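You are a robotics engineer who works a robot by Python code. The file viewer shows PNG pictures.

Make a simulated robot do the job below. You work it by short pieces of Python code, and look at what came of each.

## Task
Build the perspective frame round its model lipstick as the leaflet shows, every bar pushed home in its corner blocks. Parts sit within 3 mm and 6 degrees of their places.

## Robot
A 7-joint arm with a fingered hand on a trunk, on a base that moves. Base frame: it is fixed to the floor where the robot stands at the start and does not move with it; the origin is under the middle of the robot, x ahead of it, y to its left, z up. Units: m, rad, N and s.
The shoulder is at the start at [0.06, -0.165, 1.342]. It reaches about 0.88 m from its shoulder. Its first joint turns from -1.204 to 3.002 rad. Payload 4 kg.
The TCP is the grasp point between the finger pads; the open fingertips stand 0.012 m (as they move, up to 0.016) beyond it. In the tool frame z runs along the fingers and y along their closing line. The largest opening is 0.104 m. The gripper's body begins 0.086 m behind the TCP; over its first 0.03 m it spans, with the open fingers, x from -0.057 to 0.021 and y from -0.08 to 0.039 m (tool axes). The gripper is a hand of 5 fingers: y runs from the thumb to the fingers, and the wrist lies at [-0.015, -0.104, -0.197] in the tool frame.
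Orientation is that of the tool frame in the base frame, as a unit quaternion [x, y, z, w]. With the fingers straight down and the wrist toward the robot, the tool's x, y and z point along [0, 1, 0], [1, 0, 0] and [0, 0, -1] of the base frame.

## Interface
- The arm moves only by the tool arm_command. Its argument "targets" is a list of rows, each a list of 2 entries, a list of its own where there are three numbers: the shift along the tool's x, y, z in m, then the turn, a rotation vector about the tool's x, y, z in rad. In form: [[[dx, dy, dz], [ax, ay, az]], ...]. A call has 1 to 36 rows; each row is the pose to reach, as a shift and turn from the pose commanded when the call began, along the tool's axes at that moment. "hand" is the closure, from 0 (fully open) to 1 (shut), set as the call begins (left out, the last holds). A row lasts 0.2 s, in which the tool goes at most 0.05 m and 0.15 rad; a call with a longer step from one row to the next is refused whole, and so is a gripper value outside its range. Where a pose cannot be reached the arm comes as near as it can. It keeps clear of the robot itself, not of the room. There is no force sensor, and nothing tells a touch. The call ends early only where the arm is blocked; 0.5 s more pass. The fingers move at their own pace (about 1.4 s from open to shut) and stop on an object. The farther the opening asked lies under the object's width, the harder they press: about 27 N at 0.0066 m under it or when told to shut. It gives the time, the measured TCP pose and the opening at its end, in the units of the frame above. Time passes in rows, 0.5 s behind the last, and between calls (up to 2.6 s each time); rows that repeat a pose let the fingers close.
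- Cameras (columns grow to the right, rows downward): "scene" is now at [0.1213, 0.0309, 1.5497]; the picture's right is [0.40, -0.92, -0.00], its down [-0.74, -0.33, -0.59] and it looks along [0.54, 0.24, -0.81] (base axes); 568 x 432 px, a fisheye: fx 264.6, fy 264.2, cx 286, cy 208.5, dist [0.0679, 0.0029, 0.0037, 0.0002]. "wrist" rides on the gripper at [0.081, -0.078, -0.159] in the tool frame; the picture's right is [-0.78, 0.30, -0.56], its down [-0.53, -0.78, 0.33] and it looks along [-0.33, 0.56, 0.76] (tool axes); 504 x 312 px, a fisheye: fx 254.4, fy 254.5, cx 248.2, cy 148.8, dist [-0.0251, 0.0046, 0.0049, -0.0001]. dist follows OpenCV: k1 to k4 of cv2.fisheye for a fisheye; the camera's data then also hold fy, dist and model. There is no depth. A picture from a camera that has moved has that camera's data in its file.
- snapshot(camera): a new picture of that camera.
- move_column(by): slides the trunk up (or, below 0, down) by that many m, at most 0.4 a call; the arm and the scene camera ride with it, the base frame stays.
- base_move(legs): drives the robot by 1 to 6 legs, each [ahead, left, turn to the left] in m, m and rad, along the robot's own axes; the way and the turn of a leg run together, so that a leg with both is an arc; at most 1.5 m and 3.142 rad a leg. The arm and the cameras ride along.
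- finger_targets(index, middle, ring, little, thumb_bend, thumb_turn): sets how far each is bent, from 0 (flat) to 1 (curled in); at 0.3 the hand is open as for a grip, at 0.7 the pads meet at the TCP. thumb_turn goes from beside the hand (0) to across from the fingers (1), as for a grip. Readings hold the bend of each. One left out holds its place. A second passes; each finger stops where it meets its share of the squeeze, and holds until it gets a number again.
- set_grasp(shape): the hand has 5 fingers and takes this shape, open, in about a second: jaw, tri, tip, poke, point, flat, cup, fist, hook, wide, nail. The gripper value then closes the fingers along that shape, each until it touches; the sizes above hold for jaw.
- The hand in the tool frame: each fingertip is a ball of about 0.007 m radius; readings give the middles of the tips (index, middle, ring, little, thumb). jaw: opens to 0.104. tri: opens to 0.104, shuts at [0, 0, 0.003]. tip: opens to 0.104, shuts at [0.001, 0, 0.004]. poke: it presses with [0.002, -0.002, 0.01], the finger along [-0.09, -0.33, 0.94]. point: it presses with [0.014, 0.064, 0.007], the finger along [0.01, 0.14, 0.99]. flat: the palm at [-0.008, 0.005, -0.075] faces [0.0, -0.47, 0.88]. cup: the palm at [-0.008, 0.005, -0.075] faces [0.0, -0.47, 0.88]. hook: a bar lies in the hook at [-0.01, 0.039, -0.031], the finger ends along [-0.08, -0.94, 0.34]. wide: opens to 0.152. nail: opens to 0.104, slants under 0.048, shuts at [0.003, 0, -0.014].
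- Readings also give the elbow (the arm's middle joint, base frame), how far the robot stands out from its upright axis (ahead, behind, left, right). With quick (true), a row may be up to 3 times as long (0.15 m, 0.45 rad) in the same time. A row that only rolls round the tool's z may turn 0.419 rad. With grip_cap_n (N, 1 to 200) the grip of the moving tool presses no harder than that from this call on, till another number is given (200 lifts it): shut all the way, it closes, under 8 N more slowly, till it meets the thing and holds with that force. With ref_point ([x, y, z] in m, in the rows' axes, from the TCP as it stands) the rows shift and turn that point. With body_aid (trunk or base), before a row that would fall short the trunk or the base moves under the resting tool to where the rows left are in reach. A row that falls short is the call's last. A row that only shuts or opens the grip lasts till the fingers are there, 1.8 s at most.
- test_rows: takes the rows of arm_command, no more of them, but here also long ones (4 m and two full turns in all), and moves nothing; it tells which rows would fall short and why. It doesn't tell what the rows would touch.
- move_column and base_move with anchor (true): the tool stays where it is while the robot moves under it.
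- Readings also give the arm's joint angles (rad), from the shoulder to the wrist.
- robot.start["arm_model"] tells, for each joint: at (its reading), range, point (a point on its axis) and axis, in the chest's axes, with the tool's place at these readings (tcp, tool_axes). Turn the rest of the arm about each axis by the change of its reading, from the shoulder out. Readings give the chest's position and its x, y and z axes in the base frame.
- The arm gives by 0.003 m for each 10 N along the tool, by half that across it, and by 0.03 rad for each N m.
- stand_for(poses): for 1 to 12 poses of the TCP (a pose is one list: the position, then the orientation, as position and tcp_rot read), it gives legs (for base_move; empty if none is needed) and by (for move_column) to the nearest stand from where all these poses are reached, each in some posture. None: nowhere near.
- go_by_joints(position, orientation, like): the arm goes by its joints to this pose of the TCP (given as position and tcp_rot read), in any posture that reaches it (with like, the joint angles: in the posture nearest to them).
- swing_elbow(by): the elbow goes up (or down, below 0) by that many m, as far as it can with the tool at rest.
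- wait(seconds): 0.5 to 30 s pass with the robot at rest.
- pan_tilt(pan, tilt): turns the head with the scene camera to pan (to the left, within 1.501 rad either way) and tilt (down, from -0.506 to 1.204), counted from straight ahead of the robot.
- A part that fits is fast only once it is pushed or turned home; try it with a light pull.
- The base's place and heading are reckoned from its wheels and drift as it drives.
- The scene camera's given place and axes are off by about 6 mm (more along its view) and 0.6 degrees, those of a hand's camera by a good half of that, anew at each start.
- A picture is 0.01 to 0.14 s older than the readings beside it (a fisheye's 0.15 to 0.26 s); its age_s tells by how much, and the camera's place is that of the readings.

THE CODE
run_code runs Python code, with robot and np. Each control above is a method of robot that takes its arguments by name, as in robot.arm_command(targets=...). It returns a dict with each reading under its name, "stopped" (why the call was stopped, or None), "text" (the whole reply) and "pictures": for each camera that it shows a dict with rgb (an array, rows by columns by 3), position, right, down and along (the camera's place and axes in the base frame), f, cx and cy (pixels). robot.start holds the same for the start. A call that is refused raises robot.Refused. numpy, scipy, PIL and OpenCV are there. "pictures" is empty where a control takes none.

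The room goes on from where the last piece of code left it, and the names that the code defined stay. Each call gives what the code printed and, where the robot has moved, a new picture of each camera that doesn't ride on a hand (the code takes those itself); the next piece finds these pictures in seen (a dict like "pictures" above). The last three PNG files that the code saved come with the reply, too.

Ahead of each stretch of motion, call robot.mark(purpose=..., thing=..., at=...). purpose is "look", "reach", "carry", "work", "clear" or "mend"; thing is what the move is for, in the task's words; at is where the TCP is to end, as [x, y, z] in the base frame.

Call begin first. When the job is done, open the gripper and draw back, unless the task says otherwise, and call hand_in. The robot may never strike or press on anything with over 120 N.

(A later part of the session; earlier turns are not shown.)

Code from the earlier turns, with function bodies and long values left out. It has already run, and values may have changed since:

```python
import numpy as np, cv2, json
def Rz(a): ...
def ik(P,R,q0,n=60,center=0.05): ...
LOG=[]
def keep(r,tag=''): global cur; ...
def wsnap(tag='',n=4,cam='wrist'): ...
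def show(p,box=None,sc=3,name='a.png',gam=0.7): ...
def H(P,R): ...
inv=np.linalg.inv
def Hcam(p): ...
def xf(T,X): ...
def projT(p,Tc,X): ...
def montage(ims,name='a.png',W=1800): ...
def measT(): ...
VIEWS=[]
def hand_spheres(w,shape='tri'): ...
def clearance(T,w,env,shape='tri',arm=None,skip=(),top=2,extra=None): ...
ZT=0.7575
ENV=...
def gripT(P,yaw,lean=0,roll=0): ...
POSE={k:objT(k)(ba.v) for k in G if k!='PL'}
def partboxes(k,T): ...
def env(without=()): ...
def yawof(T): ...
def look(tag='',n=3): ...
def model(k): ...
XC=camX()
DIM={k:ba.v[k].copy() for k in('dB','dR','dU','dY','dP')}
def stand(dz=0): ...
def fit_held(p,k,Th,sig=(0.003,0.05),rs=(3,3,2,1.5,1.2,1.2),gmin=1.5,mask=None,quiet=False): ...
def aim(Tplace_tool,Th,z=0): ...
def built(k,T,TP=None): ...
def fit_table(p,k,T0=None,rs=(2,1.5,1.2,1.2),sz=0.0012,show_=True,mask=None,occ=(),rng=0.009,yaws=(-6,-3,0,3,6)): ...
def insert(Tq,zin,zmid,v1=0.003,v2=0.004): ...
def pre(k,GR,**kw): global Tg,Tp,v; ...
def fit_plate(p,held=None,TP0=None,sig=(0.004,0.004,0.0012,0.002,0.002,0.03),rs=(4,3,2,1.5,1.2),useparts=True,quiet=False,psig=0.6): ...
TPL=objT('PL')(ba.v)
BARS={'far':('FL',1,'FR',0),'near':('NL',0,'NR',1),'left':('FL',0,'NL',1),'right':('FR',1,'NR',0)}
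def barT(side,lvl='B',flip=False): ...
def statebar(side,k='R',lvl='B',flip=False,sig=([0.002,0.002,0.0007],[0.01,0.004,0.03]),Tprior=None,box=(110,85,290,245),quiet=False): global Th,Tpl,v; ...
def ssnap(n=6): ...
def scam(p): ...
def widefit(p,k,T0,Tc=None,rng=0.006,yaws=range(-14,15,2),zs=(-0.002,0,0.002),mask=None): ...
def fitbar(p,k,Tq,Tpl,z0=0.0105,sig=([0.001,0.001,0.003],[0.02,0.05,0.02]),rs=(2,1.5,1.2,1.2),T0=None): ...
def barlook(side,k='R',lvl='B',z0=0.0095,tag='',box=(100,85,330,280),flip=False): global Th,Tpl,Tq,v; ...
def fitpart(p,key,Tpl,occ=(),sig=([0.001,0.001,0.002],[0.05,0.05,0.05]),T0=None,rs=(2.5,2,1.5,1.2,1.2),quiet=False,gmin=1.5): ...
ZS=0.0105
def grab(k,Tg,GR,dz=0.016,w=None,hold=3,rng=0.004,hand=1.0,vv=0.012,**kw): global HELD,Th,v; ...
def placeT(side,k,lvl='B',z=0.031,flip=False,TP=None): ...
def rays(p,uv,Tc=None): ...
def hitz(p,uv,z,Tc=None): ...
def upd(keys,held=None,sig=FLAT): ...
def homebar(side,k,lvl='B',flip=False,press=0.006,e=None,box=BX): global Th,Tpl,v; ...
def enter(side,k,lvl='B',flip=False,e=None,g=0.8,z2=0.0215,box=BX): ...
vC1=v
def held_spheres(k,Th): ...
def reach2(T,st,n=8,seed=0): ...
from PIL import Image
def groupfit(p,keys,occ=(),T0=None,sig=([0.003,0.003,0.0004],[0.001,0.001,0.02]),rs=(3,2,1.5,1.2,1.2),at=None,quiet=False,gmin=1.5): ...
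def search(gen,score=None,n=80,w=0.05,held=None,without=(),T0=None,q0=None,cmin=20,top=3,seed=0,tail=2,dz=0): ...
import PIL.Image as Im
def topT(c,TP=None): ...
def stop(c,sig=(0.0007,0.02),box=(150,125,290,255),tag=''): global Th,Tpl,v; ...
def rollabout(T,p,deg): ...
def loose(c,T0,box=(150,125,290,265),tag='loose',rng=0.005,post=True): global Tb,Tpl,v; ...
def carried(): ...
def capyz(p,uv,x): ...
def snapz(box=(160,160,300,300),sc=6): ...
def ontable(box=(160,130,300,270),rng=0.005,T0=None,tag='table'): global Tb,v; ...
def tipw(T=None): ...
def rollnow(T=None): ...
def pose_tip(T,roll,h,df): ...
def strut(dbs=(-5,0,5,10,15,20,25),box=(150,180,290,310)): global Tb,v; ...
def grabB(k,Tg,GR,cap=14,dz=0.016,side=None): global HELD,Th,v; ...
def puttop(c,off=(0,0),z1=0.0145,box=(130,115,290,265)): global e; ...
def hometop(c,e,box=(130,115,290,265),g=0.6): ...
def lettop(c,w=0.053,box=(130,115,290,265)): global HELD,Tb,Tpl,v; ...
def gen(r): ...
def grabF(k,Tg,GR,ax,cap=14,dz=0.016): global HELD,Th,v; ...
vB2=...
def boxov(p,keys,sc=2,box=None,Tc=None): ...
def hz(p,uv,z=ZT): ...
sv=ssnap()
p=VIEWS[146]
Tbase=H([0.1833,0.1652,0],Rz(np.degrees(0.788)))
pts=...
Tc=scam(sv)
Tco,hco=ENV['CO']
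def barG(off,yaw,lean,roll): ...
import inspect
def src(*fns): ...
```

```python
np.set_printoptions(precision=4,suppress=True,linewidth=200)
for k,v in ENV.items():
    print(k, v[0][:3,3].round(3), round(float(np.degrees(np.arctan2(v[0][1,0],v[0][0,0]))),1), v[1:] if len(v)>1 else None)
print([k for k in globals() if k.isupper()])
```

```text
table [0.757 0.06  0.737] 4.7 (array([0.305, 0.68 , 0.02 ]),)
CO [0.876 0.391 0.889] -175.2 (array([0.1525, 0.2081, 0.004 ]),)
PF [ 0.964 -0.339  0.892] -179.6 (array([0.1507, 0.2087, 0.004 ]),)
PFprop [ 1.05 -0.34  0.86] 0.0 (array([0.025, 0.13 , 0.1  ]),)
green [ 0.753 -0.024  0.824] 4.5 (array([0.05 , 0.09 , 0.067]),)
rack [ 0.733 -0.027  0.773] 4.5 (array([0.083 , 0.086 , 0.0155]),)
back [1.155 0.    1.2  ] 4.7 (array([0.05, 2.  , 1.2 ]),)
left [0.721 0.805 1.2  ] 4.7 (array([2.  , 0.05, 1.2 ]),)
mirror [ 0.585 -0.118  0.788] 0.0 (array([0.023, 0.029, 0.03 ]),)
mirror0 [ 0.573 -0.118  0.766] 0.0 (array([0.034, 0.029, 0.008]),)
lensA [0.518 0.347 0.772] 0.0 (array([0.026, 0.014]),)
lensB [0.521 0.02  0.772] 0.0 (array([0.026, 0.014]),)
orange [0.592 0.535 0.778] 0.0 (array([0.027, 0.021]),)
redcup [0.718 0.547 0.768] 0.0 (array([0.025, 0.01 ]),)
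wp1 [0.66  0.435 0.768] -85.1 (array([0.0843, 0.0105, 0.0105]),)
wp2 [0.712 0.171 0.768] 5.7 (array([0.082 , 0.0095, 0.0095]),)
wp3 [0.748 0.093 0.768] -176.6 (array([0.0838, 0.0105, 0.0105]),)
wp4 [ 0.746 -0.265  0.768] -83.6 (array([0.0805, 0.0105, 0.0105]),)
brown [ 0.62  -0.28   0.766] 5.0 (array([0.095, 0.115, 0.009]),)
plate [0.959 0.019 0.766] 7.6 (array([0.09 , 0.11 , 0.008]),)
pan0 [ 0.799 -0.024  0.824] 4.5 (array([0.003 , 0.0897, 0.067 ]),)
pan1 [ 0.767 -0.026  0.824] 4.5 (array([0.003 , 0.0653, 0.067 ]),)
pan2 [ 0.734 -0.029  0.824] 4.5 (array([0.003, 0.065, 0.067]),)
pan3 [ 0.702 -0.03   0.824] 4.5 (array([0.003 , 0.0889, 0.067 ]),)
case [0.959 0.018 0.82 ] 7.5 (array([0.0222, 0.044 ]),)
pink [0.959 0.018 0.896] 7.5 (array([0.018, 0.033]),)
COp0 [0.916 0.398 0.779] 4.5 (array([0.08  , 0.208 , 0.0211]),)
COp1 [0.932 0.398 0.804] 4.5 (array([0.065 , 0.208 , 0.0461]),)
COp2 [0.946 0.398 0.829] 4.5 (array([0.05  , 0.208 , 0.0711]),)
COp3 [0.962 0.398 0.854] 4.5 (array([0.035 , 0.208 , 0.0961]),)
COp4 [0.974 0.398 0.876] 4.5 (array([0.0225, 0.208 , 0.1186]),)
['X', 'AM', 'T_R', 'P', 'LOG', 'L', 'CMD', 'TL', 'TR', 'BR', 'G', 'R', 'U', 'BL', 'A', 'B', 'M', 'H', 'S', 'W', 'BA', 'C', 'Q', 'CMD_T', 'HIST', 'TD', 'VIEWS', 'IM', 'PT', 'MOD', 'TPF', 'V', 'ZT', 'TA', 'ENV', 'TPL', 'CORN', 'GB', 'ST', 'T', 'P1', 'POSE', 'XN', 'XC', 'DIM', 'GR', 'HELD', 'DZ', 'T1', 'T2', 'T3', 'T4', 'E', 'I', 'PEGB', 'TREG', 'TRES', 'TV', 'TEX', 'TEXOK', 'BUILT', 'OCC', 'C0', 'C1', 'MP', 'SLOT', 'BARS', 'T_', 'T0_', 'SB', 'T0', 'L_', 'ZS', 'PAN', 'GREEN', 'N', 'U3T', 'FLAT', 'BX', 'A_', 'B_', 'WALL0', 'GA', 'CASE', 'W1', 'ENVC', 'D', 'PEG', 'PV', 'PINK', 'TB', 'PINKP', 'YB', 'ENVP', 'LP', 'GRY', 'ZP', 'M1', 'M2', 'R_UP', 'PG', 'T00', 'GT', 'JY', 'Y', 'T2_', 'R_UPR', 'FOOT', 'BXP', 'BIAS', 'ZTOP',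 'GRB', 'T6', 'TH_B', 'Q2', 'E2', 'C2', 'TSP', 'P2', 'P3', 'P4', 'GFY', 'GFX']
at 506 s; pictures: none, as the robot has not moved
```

```python
for k,T_ in POSE.items(): print(k,T_[:3,3].round(4),round(float(np.degrees(np.arctan2(T_[1,0],T_[0,0]))),1))
print(DIM); print(BARS)
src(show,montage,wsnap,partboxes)
for nm in ['vB2','vB2g','vC1','vU2','vU4']:
    p=globals()[nm]; print(nm,p['rgb'].shape,p['T'][:3,3].round(3))
show(vB2,name='a.png',sc=2.5); show(vC1,name='b.png',sc=2.5)
s=ssnap(); show(s,name='c.png',sc=2)
```

```text
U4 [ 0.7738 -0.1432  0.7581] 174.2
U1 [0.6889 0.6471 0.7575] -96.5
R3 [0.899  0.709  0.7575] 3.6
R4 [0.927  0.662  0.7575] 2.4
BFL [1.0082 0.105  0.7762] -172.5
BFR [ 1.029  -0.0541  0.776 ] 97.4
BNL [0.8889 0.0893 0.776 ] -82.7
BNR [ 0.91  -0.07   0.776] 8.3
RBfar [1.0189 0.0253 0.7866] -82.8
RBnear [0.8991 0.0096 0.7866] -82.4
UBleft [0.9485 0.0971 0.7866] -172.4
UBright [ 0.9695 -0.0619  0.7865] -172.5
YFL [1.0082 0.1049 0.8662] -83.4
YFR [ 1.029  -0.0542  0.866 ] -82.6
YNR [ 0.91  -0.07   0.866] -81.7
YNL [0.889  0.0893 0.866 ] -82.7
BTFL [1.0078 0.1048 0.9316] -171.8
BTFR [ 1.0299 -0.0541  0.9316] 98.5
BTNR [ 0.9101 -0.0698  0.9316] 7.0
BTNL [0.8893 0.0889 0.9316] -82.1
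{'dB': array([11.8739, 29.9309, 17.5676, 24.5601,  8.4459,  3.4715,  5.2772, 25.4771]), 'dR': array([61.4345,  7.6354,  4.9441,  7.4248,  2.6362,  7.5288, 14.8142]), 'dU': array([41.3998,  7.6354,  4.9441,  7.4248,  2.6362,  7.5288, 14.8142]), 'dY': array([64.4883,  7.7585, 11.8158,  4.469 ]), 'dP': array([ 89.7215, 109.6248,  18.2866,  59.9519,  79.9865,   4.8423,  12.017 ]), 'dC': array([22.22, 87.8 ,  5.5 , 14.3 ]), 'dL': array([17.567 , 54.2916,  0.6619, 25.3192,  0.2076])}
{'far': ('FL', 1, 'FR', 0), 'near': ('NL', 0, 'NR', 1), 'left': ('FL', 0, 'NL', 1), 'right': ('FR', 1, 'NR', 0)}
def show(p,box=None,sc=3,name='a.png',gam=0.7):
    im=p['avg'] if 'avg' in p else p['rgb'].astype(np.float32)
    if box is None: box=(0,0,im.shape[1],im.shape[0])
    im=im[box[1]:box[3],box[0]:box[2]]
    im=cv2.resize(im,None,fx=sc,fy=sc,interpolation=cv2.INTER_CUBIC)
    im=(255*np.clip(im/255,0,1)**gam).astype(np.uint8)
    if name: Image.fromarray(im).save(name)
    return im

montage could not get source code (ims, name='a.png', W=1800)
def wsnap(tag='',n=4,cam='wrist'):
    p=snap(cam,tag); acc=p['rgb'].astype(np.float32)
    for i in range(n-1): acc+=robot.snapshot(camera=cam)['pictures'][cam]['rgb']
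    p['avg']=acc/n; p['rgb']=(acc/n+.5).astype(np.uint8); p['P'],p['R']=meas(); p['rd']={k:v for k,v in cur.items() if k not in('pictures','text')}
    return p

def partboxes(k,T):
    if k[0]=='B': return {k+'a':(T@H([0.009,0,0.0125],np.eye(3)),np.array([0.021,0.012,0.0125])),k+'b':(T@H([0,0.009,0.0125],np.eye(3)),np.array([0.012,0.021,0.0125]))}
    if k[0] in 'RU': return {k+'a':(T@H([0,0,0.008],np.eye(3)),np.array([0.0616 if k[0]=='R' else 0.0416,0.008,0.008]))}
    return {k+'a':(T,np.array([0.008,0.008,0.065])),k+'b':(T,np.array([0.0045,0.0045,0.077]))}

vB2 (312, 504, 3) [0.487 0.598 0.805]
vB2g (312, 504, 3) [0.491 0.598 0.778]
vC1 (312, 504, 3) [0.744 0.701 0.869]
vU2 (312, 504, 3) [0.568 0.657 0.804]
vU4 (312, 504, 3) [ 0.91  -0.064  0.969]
at 506 s; pictures: a.png, b.png, c.png
```

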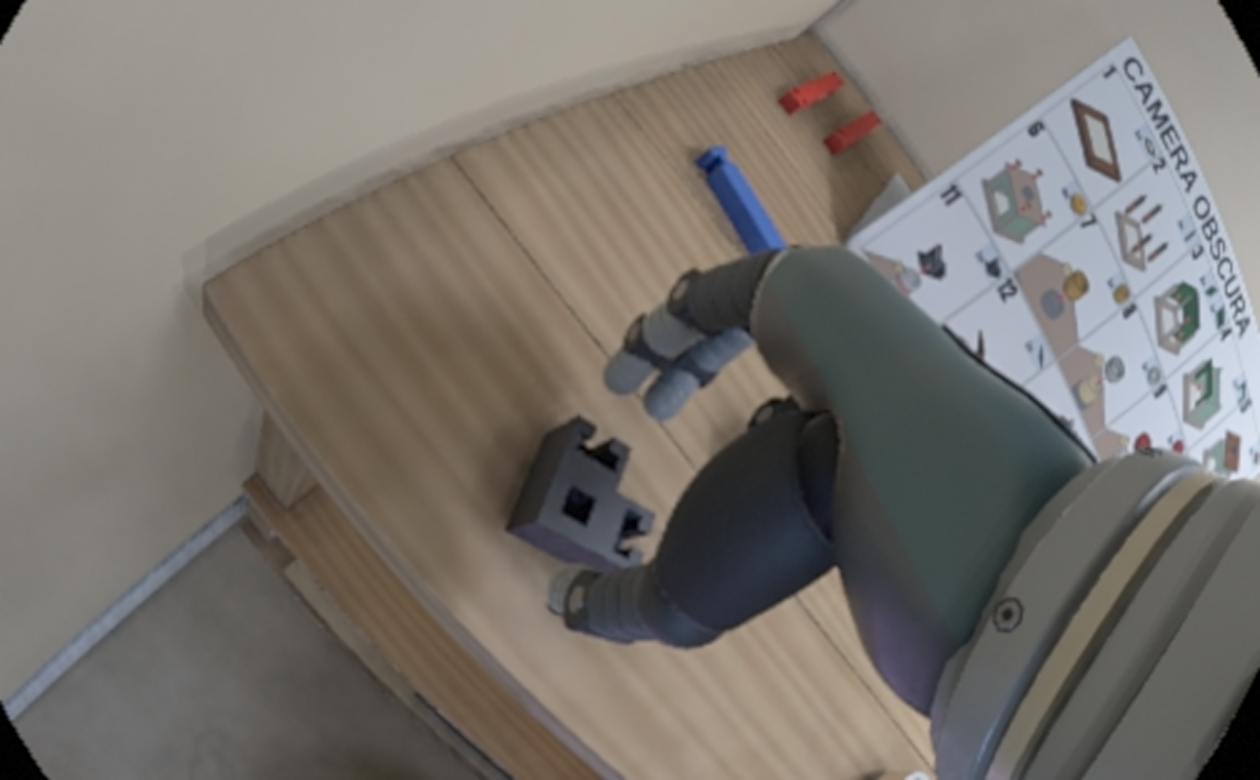

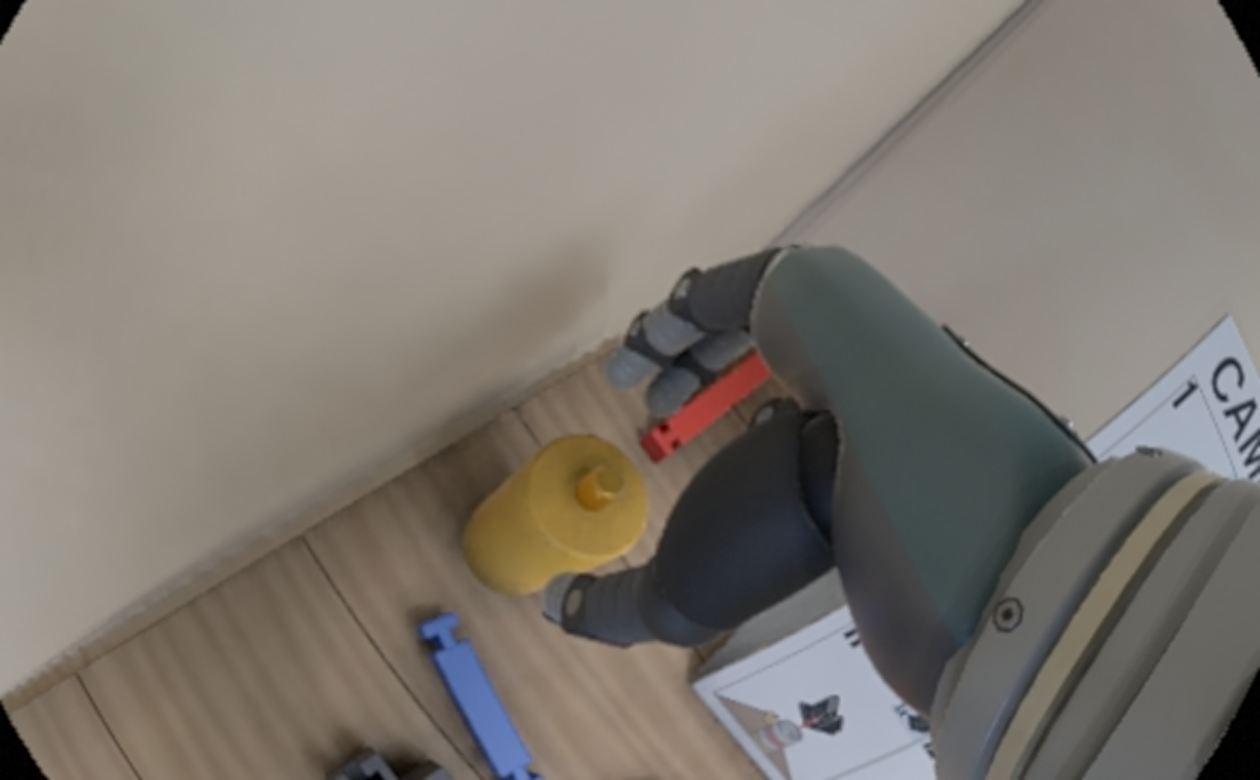

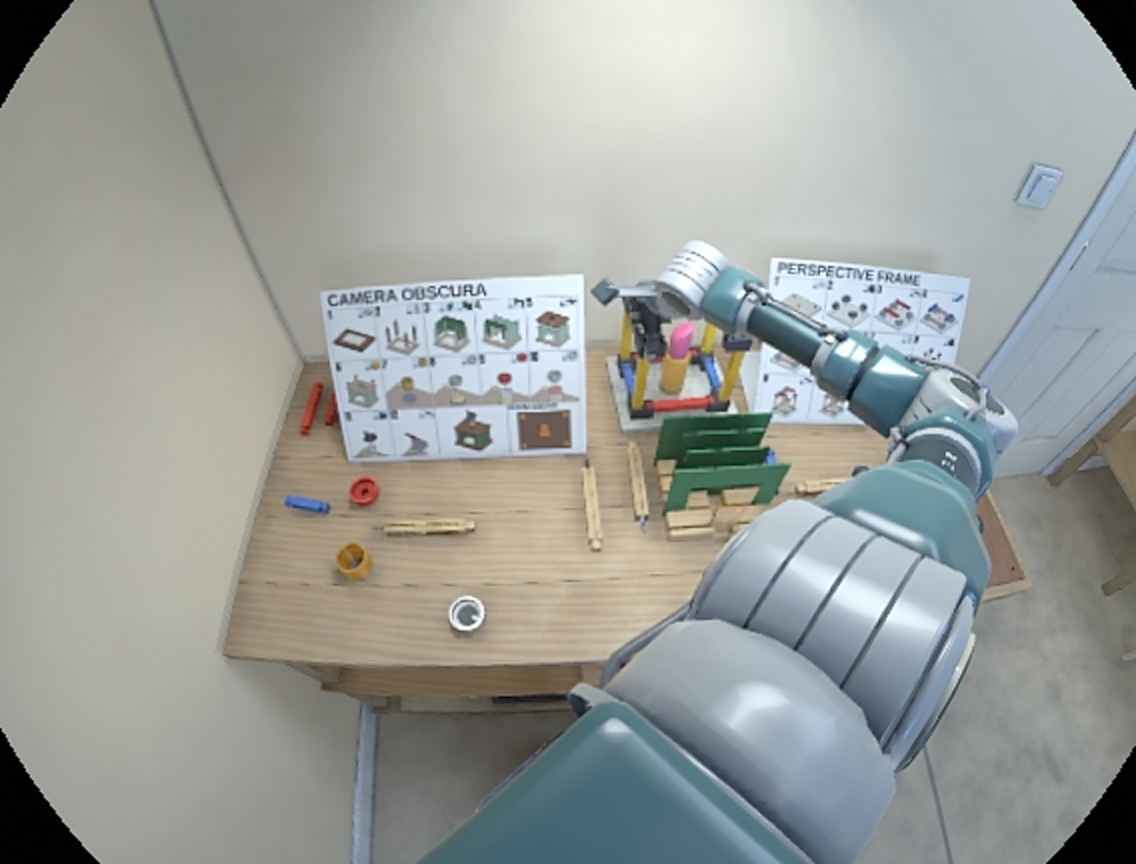

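```python
S_,N_=hand_spheres(0.026,'tri')
for s_,n_ in zip(S_,N_): print(n_,s_.round(3),end=' ; ')
print()
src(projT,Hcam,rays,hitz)
s=ssnap(8)
Tc=scam(s); im=show(s,box=(280,100,440,230),sc=9,name=None)
S_,N_=hand_spheres(0.051,'tri'); X_=xf(measT(),S_[:,:3]); uv=projT(s,Tc,X_)
im0=im.copy()
for (u,v_),x_,r_ in zip(uv,X_,S_[:,3]):
    rr=r_/np.linalg.norm(x_-Tc[:3,3])*264.6*9
    cv2.circle(im,(int((u-280+.5)*9),int((v_-100+.5)*9)),int(rr),(255,0,0),1)
Image.fromarray(im).save('a.png')
show(s,box=(130,130,240,300),sc=7,name='b.png')
```

```text
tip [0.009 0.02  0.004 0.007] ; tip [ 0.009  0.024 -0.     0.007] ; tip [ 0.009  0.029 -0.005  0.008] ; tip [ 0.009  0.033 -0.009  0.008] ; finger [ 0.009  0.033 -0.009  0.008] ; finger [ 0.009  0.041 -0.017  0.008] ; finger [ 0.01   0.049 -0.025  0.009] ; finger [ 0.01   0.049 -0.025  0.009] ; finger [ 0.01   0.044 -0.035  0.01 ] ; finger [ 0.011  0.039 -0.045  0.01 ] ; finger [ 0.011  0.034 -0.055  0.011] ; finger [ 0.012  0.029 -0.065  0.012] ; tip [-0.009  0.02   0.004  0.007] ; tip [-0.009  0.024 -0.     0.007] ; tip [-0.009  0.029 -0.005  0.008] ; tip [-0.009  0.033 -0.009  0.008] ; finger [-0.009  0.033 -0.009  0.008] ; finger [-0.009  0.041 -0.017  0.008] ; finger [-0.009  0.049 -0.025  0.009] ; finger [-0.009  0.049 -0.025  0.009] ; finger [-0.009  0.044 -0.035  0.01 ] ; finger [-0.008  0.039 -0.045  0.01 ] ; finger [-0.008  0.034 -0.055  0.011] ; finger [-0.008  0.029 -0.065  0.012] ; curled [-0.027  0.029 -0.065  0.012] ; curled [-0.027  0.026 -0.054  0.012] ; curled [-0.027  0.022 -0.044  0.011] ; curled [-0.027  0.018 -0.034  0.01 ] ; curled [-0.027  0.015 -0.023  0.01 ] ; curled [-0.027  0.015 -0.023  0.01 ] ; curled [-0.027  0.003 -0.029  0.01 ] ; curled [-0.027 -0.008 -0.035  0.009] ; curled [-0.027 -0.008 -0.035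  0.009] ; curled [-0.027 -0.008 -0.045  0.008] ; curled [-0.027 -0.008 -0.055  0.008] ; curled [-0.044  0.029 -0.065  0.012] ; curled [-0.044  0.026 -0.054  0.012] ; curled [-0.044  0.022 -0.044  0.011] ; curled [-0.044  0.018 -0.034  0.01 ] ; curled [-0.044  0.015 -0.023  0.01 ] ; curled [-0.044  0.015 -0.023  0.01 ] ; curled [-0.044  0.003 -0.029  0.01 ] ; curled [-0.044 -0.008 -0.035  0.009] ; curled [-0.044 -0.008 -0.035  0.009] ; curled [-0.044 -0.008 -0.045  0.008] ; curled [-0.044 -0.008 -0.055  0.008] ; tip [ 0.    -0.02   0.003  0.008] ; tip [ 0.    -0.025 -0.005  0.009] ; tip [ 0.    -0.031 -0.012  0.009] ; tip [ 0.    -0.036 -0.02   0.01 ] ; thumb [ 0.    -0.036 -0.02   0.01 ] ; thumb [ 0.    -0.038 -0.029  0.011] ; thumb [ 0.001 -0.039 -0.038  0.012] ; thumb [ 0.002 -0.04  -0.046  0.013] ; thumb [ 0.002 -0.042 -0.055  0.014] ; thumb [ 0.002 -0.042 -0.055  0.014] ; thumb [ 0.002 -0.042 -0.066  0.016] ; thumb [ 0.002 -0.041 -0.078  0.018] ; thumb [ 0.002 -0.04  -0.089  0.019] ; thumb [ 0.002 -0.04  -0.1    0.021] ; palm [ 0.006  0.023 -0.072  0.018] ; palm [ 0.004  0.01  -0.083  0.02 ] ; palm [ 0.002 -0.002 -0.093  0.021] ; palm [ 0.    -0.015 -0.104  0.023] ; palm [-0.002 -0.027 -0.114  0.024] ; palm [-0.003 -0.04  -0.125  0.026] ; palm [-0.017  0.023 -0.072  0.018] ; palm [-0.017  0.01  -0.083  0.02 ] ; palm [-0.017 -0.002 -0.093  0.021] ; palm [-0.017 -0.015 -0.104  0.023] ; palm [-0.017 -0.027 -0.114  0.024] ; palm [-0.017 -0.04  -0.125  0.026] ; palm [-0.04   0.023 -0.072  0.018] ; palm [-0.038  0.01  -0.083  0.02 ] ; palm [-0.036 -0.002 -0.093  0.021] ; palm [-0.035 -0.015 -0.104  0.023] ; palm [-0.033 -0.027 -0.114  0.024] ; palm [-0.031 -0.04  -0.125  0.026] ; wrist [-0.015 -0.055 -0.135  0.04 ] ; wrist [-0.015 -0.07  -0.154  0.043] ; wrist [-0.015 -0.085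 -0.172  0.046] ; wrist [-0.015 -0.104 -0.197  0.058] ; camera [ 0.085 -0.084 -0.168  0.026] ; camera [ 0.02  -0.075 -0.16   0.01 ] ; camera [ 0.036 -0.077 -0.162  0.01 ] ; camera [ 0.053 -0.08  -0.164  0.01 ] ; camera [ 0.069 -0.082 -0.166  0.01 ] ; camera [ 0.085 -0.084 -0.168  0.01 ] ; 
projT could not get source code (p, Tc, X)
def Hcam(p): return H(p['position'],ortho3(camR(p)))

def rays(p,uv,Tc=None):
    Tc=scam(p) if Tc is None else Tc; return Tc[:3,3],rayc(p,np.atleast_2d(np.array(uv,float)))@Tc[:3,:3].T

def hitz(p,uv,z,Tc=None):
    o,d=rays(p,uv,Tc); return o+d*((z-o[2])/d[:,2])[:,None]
at 506 s; pictures: a.png, b.png
```

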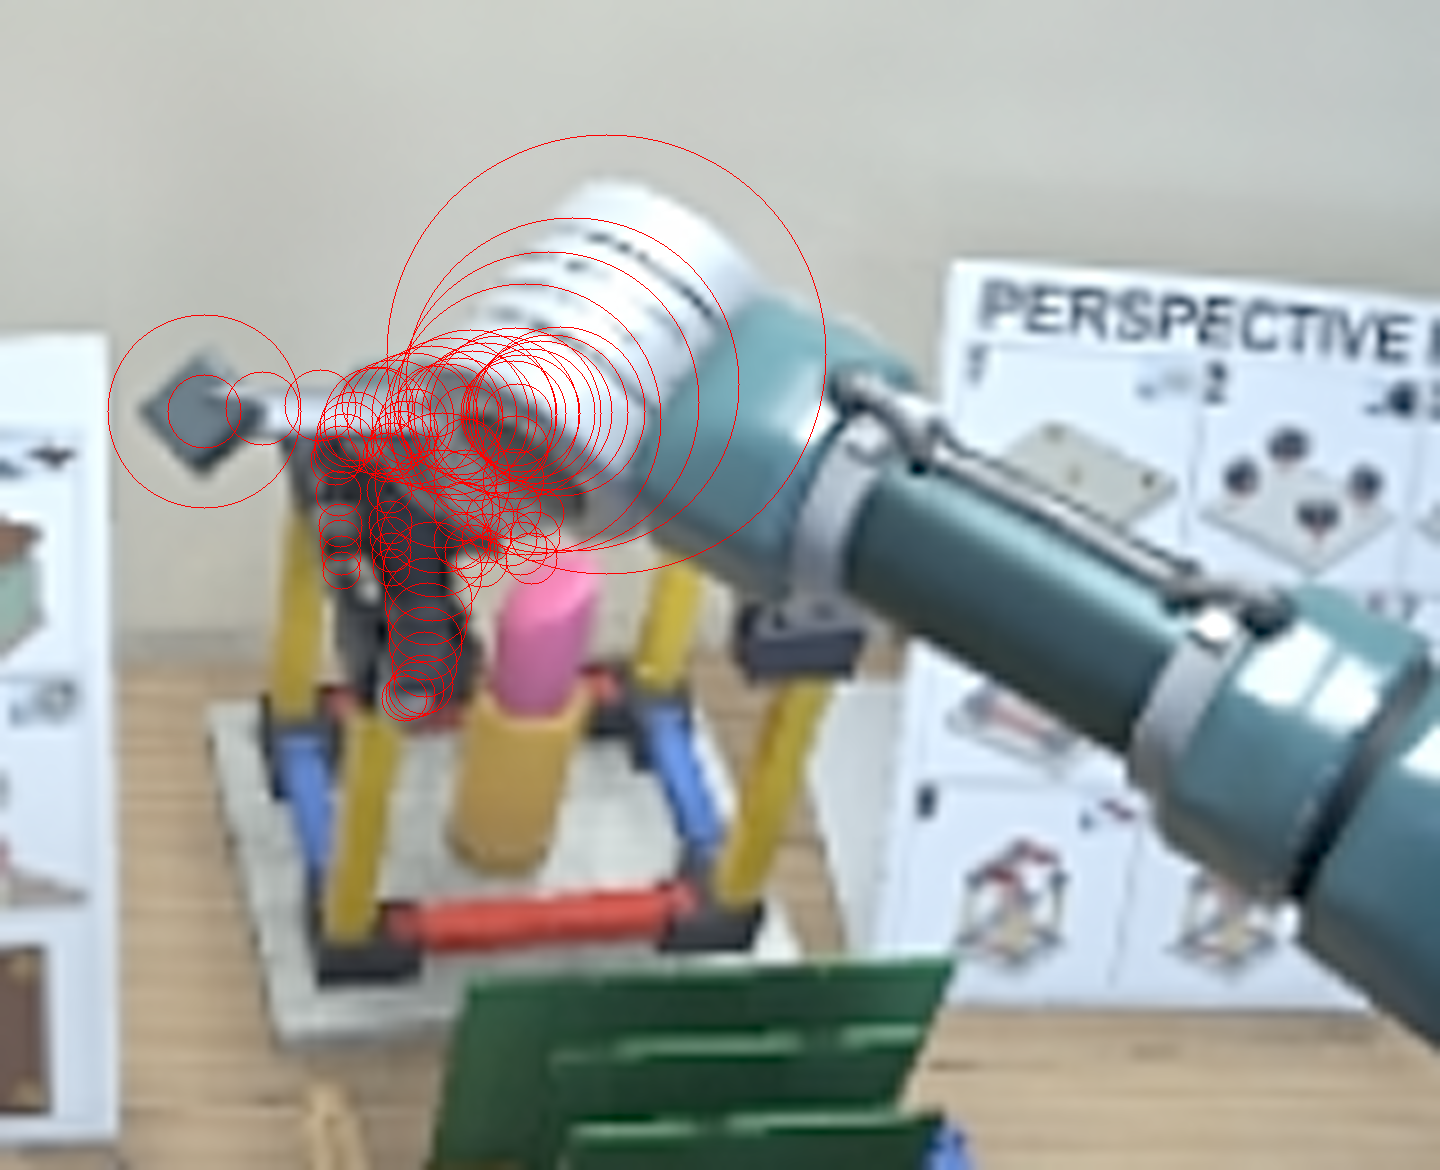

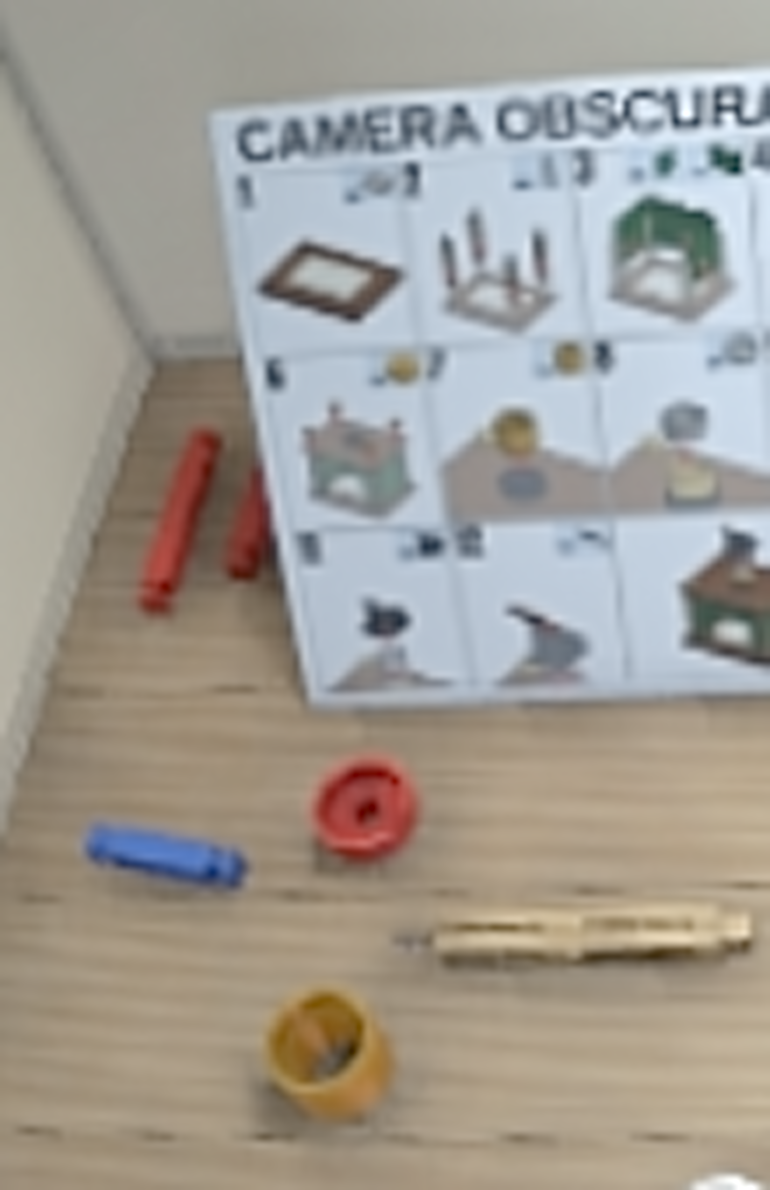

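```python
idx=[i for i,l in enumerate(LOG) if l['tag'].startswith('bar') or 'R2' in l['tag'] or 'R1' in l['tag']]
print([(i,LOG[i]['tag']) for i in idx])
ims=[]
for i in idx:
    if LOG[i]['tag'] in('bar near','bar far'):
        ims.append(show(LOG[i]['p'],box=(110,70,340,270),sc=3.8,name=None))
montage([ims[j] for j in (0,1,len(ims)-2,len(ims)-1)],name='a.png')
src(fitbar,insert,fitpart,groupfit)
```

```text
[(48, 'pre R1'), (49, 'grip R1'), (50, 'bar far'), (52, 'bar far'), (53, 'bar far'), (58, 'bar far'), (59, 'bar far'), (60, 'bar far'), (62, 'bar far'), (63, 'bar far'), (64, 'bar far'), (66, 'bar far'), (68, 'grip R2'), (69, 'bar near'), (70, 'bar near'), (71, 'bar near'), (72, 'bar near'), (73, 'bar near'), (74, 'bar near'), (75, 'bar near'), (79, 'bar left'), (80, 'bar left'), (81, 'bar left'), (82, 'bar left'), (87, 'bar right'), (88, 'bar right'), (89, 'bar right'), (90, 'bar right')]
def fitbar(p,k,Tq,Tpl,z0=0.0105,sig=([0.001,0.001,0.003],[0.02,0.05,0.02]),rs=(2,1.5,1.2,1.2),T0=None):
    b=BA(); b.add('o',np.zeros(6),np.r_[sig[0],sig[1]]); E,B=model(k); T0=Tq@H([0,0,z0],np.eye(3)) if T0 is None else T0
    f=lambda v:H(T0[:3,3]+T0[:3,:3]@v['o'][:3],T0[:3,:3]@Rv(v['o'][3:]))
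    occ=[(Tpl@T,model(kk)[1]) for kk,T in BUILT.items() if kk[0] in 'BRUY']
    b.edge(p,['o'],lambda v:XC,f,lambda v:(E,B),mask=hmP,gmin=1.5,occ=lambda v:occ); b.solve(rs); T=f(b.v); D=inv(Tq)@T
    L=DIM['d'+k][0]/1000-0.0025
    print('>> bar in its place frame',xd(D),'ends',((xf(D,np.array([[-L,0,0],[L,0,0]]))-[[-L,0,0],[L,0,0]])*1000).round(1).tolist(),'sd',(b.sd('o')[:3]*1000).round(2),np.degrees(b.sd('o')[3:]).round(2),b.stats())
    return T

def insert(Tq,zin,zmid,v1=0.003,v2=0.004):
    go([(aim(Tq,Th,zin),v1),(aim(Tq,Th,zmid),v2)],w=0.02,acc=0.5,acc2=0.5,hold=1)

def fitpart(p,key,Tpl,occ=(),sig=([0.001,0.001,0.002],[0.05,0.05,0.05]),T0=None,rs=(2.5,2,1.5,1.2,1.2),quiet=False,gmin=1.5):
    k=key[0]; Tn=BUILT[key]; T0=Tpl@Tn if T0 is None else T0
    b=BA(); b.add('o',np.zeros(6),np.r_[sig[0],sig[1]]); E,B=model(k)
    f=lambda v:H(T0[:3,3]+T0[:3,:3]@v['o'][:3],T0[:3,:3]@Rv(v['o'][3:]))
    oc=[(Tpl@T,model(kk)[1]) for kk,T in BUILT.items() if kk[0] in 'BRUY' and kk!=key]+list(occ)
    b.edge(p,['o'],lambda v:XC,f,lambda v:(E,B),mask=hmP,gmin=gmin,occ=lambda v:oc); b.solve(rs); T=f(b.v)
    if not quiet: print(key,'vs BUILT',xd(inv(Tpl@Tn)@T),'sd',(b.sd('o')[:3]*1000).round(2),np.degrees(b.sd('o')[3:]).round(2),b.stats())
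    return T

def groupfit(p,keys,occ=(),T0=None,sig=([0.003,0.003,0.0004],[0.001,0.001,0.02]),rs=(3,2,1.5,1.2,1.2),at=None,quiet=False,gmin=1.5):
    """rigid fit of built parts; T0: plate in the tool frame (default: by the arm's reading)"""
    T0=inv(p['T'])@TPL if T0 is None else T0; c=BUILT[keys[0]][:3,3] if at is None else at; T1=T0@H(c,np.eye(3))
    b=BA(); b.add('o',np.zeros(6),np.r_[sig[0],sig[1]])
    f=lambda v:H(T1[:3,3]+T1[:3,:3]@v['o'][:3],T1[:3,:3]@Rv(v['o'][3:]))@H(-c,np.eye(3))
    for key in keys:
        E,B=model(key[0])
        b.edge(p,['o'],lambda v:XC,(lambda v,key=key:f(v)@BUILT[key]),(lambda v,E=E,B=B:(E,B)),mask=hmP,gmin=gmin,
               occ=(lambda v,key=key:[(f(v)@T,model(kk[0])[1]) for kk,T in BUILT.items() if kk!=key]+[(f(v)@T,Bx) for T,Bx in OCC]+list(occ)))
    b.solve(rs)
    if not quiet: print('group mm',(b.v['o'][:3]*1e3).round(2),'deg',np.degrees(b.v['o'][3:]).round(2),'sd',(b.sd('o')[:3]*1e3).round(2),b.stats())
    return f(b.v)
at 506 s; pictures: a.png
```

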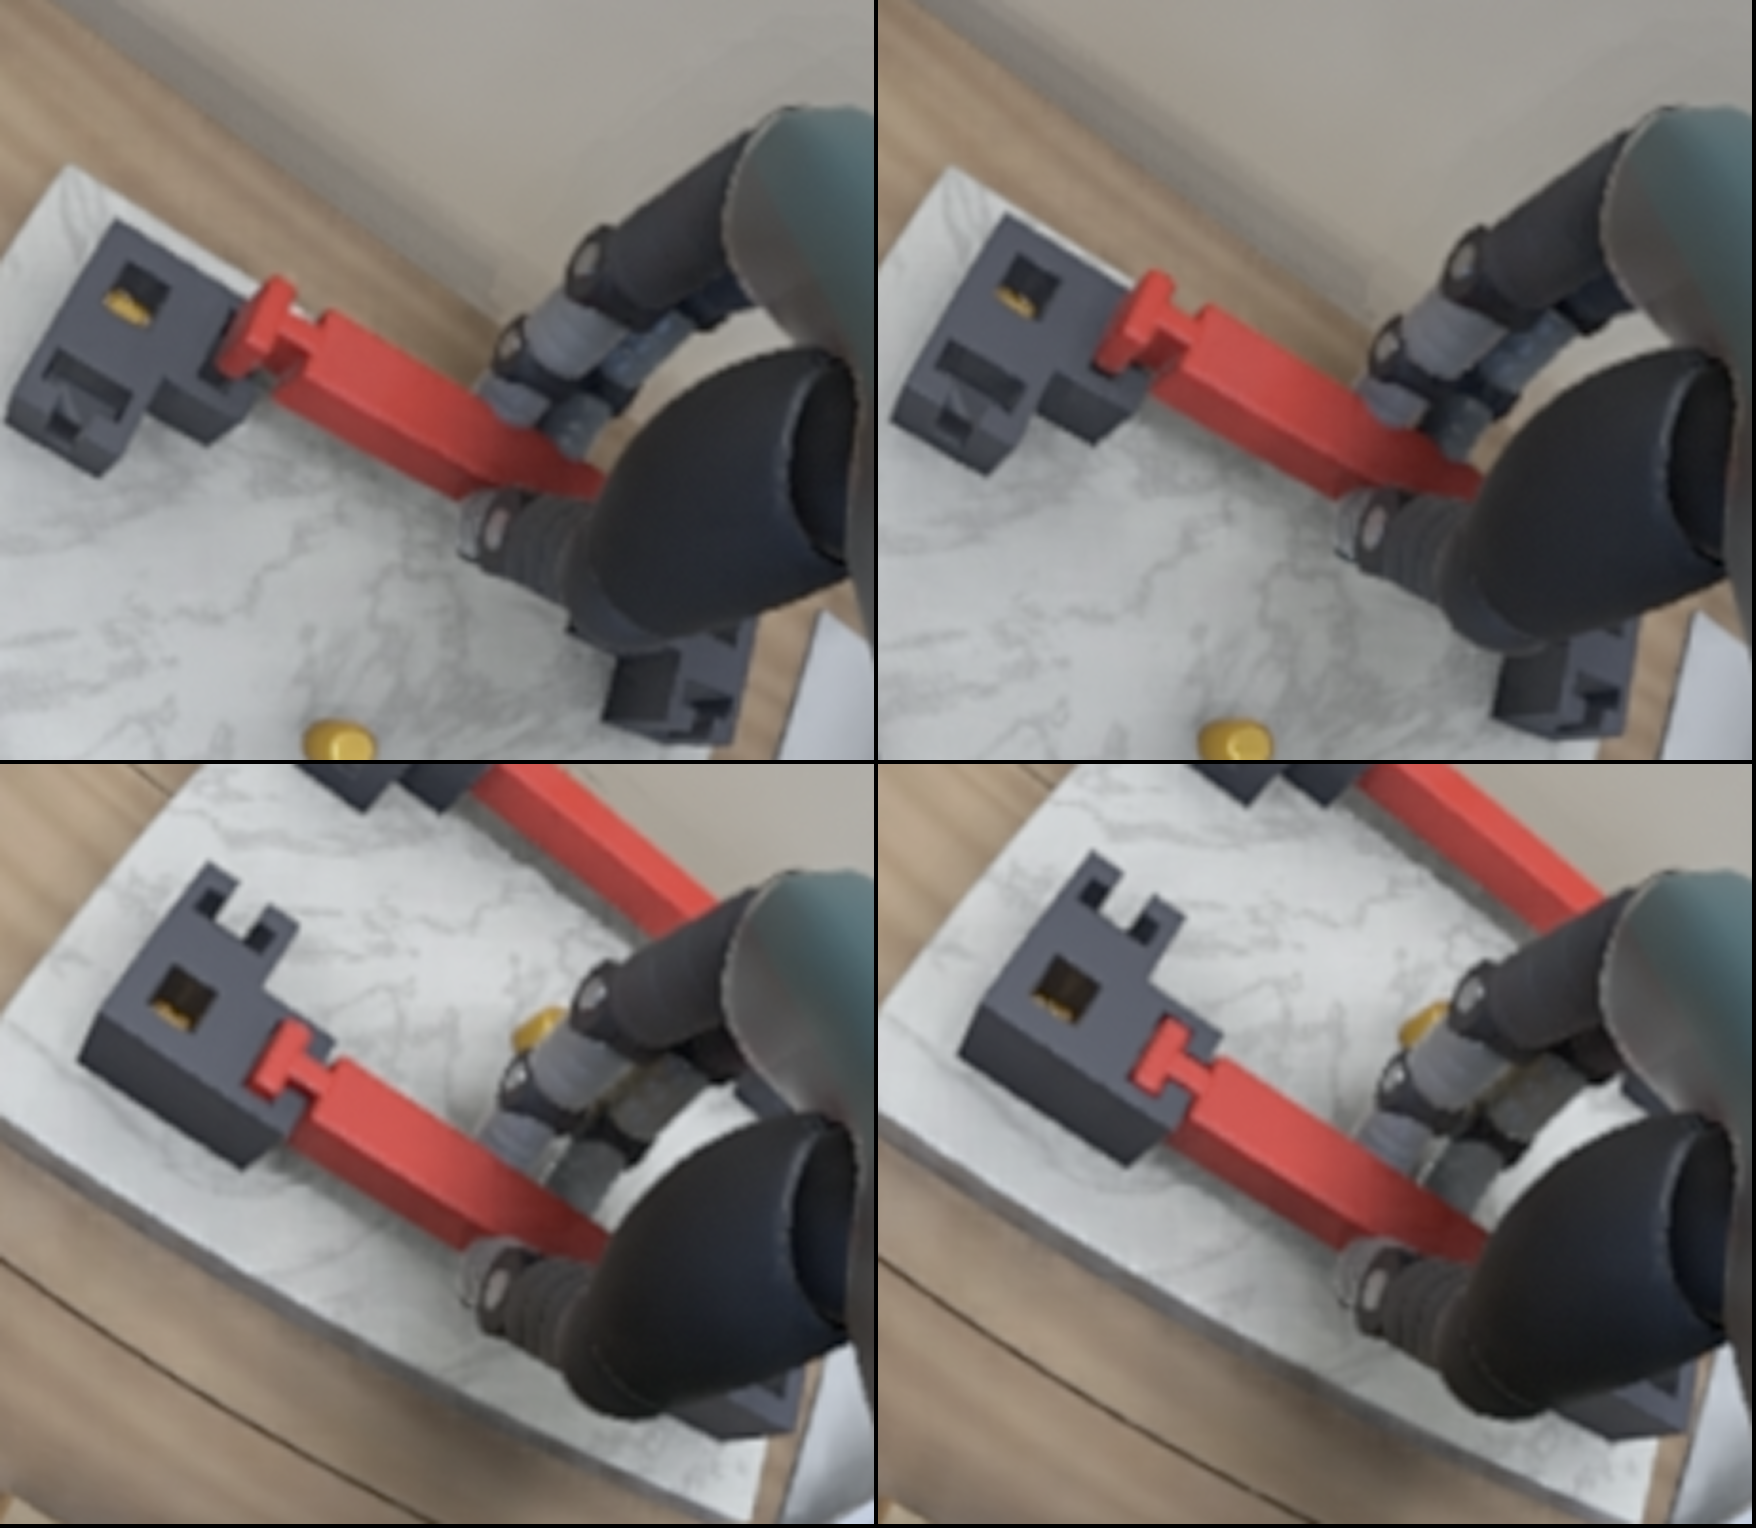

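```python
TIPS={'tri':np.array([[0.0086,0.0145,0.0045],[-0.0081,0.0145,0.004],[-0.0006,-0.0145,0.0032]]),'tip':np.array([[0.002,0.0145,0.0042],[0,-0.0145,0.0032]])}
def endG(off,dyaw,lean,roll,shape,hmin=0.0085):
    G=gripT([off,0,0],90+dyaw,lean,roll); X=xf(G,TIPS[shape]); c=(X[:-1].mean(0)+X[-1])/2
    G[:3,3]+=[off-c[0],-c[1],hmin-X[:,2].min()]; return G,(xf(G,TIPS[shape])*1000).round(1)
for k,wo in(('R3',('R3',)),('R4',('R3','R4'))):
  for shape,lean,dyaw,roll in [('tri',20,0,-2.6),('tri',20,0,-6),('tri',25,0,-6),('tri',20,-10,-2.6),('tri',25,-15,-2.6),('tri',30,-10,-2.6),('tri',30,-15,-2.6),('tri',30,-15,0),('tip',40,-8,0),('tip',40,-12,2),('tip',35,-12,4),('tip',45,-8,4),('tip',30,-15,4)]:
    G,X_=endG(-0.040,dyaw,lean,roll,shape); T_=POSE[k]@G
    print(k,shape,lean,dyaw,roll,'h',X_[:,2],'x',X_[:,0],clearance(T_,0.026,env(wo),shape,skip=('table',),top=4))
print(model('R')[1])
```

```text
R3 tri 20 0 -2.6 h [ 8.5 14.7 11.6] x [-48.2 -32.7 -39.6] [(2, 'left', 'finger'), (6, 'R4a', 'tip'), (7, 'CO', 'wrist'), (21, 'COp2', 'wrist')]
R3 tri 20 0 -6 h [ 8.5 14.7 10. ] x [-48.5 -33.  -39.3] [(-1, 'CO', 'wrist'), (3, 'R4a', 'tip'), (4, 'left', 'finger'), (14, 'COp2', 'wrist')]
R3 tri 25 0 -6 h [ 8.5 16.  10.8] x [-48.3 -33.3 -39.2] [(4, 'R4a', 'tip'), (4, 'left', 'finger'), (8, 'CO', 'wrist'), (24, 'COp1', 'wrist')]
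R3 tri 20 -10 -2.6 h [ 8.5 14.7 11.6] x [-45.6 -30.3 -42.1] [(0, 'left', 'finger'), (9, 'R4a', 'tip'), (21, 'CO', 'wrist'), (35, 'COp2', 'wrist')]
R3 tri 25 -15 -2.6 h [ 8.5 16.  12.4] x [-43.9 -29.5 -43.3] [(-1, 'left', 'finger'), (12, 'R4a', 'tip'), (37, 'CO', 'wrist'), (47, 'COp1', 'wrist')]
R3 tri 30 -10 -2.6 h [ 8.5 17.3 13.1] x [-44.9 -30.9 -42.1] [(-1, 'left', 'finger'), (10, 'R4a', 'tip'), (37, 'CO', 'wrist'), (47, 'COp1', 'wrist')]
R3 tri 30 -15 -2.6 h [ 8.5 17.3 13.1] x [-43.5 -29.8 -43.3] [(-2, 'left', 'finger'), (12, 'R4a', 'tip'), (44, 'CO', 'wrist'), (53, 'COp1', 'wrist')]
R3 tri 30 -15 0 h [ 8.5 17.3 14.2] x [-43.2 -29.5 -43.7] [(-3, 'left', 'finger'), (13, 'R4a', 'tip'), (50, 'CO', 'wrist'), (59, 'COp1', 'wrist')]
R3 tip 40 -8 0 h [ 8.5 10.6] x [-38.4 -41.6] [(-1, 'left', 'finger'), (10, 'R4a', 'tip'), (45, 'U1a', 'camera'), (50, 'CO', 'wrist')]
R3 tip 40 -12 2 h [ 8.5 11.3] x [-37.1 -42.9] [(-3, 'left', 'finger'), (13, 'R4a', 'tip'), (48, 'U1a', 'camera'), (60, 'CO', 'wrist')]
R3 tip 35 -12 4 h [ 8.5 12.1] x [-37. -43.] [(-3, 'left', 'finger'), (13, 'R4a', 'tip'), (59, 'CO', 'wrist'), (63, 'COp0', 'thumb')]
R3 tip 45 -8 4 h [ 8.5 12.1] x [-37.6 -42.4] [(-3, 'left', 'finger'), (12, 'R4a', 'tip'), (35, 'U1a', 'camera'), (60, 'COp0', 'thumb')]
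R3 tip 30 -15 4 h [ 8.5 12.1] x [-36.4 -43.6] [(-3, 'left', 'finger'), (13, 'R4a', 'tip'), (56, 'CO', 'wrist'), (64, 'COp0', 'thumb')]
R4 tri 20 0 -2.6 h [ 8.5 14.7 11.6] x [-48.2 -32.7 -39.6] [(-34, 'CO', 'wrist'), (-16, 'COp2', 'wrist'), (-5, 'COp1', 'thumb'), (5, 'COp0', 'thumb')]
R4 tri 20 0 -6 h [ 8.5 14.7 10. ] x [-48.5 -33.  -39.3] [(-37, 'CO', 'wrist'), (-19, 'COp2', 'palm'), (-11, 'COp1', 'thumb'), (2, 'COp0', 'thumb')]
R4 tri 25 0 -6 h [ 8.5 16.  10.8] x [-48.3 -33.3 -39.2] [(-28, 'CO', 'wrist'), (-11, 'COp1', 'thumb'), (-10, 'COp2', 'palm'), (2, 'COp0', 'thumb')]
R4 tri 20 -10 -2.6 h [ 8.5 14.7 11.6] x [-45.6 -30.3 -42.1] [(-24, 'CO', 'wrist'), (-6, 'COp2', 'wrist'), (1, 'COp1', 'thumb'), (8, 'COp0', 'thumb')]
R4 tri 25 -15 -2.6 h [ 8.5 16.  12.4] x [-43.9 -29.5 -43.3] [(-10, 'CO', 'wrist'), (8, 'COp1', 'thumb'), (9, 'COp2', 'palm'), (11, 'COp0', 'thumb')]
R4 tri 30 -10 -2.6 h [ 8.5 17.3 13.1] x [-44.9 -30.9 -42.1] [(-7, 'CO', 'wrist'), (5, 'COp1', 'thumb'), (9, 'COp0', 'thumb'), (14, 'COp2', 'palm')]
R4 tri 30 -15 -2.6 h [ 8.5 17.3 13.1] x [-43.5 -29.8 -43.3] [(-1, 'CO', 'wrist'), (9, 'COp1', 'thumb'), (11, 'COp0', 'thumb'), (18, 'COp2', 'tip')]
R4 tri 30 -15 0 h [ 8.5 17.3 14.2] x [-43.2 -29.5 -43.7] [(2, 'CO', 'wrist'), (12, 'COp1', 'thumb'), (14, 'COp0', 'thumb'), (19, 'COp2', 'tip')]
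R4 tip 40 -8 0 h [ 8.5 10.6] x [-38.4 -41.6] [(6, 'CO', 'wrist'), (9, 'COp0', 'thumb'), (9, 'COp1', 'thumb'), (17, 'COp2', 'tip')]
R4 tip 40 -12 2 h [ 8.5 11.3] x [-37.1 -42.9] [(14, 'CO', 'wrist'), (14, 'COp0', 'thumb'), (15, 'COp1', 'thumb'), (20, 'COp2', 'tip')]
R4 tip 35 -12 4 h [ 8.5 12.1] x [-37. -43.] [(11, 'CO', 'wrist'), (15, 'COp0', 'thumb'), (15, 'COp1', 'thumb'), (20, 'COp2', 'tip')]
R4 tip 45 -8 4 h [ 8.5 12.1] x [-37.6 -42.4] [(13, 'COp0', 'thumb'), (14, 'COp1', 'thumb'), (17, 'CO', 'thumb'), (20, 'COp2', 'tip')]
R4 tip 30 -15 4 h [ 8.5 12.1] x [-36.4 -43.6] [(7, 'CO', 'wrist'), (16, 'COp0', 'thumb'), (16, 'COp1', 'thumb'), (21, 'COp2', 'tip')]
[[-0.0491  0.0491 -0.0076  0.0076  0.      0.0148]
 [-0.0614  0.0614 -0.0026  0.0026  0.      0.0148]
 [ 0.0565  0.0614 -0.0075  0.0075  0.      0.0148]
 [-0.0614 -0.0565 -0.0075  0.0075  0.      0.0148]]
at 506 s; pictures: none, as the robot has not moved
```

```python
def placeG(side,flip,lean,z=ZS): return TPL@barT(side,'BT',flip)@H([0,0,z],np.eye(3))@gripT([0,0,0.0135],90,lean,-2.6)
KP={'R3end':POSE['R3']@endG(-0.039,-10,22,-2.6,'tri')[0],'R4end':POSE['R4']@endG(-0.039,-13,40,3,'tip')[0],
    'regrip':H([0.79,0.68,ZT],Rz(-8))@gripT([0,0,0.0135],90,10,-2.6),
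    'far+10':placeG('far',False,10),'far0':placeG('far',False,0),'near+10':placeG('near',False,10),
    'leftF':placeG('left',True,10),'left':placeG('left',False,-10),'rightF':placeG('right',True,10),'right':placeG('right',False,-10),
    'U1':POSE['U1']@gripT([0,0,0.0135],90,0,-2.6),'U4':POSE['U4']@gripT([0,0,0.0135],-90,10,-12)}
for k,T_ in KP.items(): print(k,T_[:3,3].round(3),int(yawof(T_)),'wrist',xf(T_,np.array([[-0.015,-0.104,-0.197]]))[0].round(3))
for by in (0.165,0.27,0.33):
  for cz in (1.30,1.15):
    st=(0.1917-(by-0.165)*0.082,by,45.1,cz); o=[]
    for k,T_ in KP.items():
        q,ep,er,pts,m=reach2(T_,st,n=4); o.append('%s %s(m%.2f e%.2f)'%(k,'' if ep<0.002 and er<0.02 else '!%d'%(ep*1e3),m,q[3]))
    print(by,cz,' '.join(o))
```

```text
R3end [0.859 0.707 0.773] 84 wrist [0.788 0.601 0.956]
R4end [0.886 0.661 0.771] 77 wrist [0.753 0.591 0.936]
regrip [0.79  0.68  0.771] 82 wrist [0.756 0.571 0.963]
far+10 [1.019 0.025 0.956] 8 wrist [0.905 0.029 1.147]
far0 [1.019 0.025 0.956] 7 wrist [ 0.909 -0.005  1.148]
near+10 [0.9   0.01  0.956] 7 wrist [0.786 0.013 1.147]
leftF [0.949 0.097 0.956] 97 wrist [ 0.945 -0.018  1.147]
left [0.949 0.097 0.956] -83 wrist [0.886 0.202 1.142]
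rightF [ 0.97  -0.062  0.956] 97 wrist [ 0.966 -0.177  1.147]
right [ 0.97  -0.062  0.956] -83 wrist [0.908 0.044 1.142]
U1 [0.689 0.647 0.771] -6 wrist [0.575 0.645 0.963]
U4 [ 0.774 -0.143  0.772] 86 wrist [ 0.744 -0.284  0.943]
0.165 1.3 R3end !93(m0.07 e0.11) R4end !73(m0.06 e0.09) regrip !57(m0.32 e0.35) far+10 (m1.10 e1.14) far0 (m1.05 e1.08) near+10 (m0.81 e1.69) leftF (m0.64 e0.80) left (m0.49 e1.19) rightF !28(m0.27 e0.30) right (m0.53 e1.12) U1 !25(m0.02 e0.05) U4 (m0.45 e0.48)
0.165 1.15 R3end !35(m0.06 e0.10) R4end !15(m0.02 e0.05) regrip (m0.35 e0.39) far+10 (m0.52 e1.26) far0 (m0.85 e1.21) near+10 (m0.51 e1.80) leftF (m0.47 e0.96) left (m0.47 e1.31) rightF !8(m0.16 e0.19) right (m0.63 e1.25) U1 (m0.27 e0.77) U4 (m0.76 e1.11)
0.27 1.3 R3end !36(m0.31 e0.34) R4end !14(m0.09 e0.13) regrip (m0.42 e0.45) far+10 (m0.91 e0.94) far0 (m0.79 e0.83) near+10 (m0.77 e1.53) leftF (m0.29 e0.33) left (m0.63 e1.20) rightF !67(m0.19 e0.23) right (m0.63 e0.94) U1 (m0.43 e0.93) U4 !56(m0.36 e0.40)
0.27 1.15 R3end (m0.52 e0.71) R4end (m0.76 e0.92) regrip (m0.78 e1.06) far+10 (m0.88 e1.08) far0 (m0.94 e0.98) near+10 (m0.51 e1.64) leftF (m0.34 e0.63) left (m0.58 e1.33) rightF !48(m0.05 e0.09) right (m0.71 e1.08) U1 (m0.32 e1.35) U4 (m0.23 e0.27)
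0.33 1.3 R3end !2(m0.11 e0.14) R4end (m0.51 e0.55) regrip (m0.77 e0.80) far+10 (m0.71 e0.74) far0 (m0.51 e0.54) near+10 (m0.74 e1.39) leftF !24(m0.27 e0.30) left (m0.52 e1.16) rightF !87(m0.16 e0.19) right (m0.70 e0.75) U1 (m0.54 e1.20) U4 !88(m0.03 e0.07)
0.33 1.15 R3end (m0.84 e0.99) R4end (m0.92 e1.15) regrip (m0.69 e1.26) far+10 (m0.87 e0.91) far0 (m0.72 e0.75) near+10 (m0.58 e1.50) leftF !3(m0.09 e0.12) left (m0.64 e1.29) rightF !64(m0.02 e0.05) right (m0.75 e0.92) U1 (m0.33 e1.58) U4 !39(m0.02 e0.05)
at 506 s; pictures: none, as the robot has not moved
```

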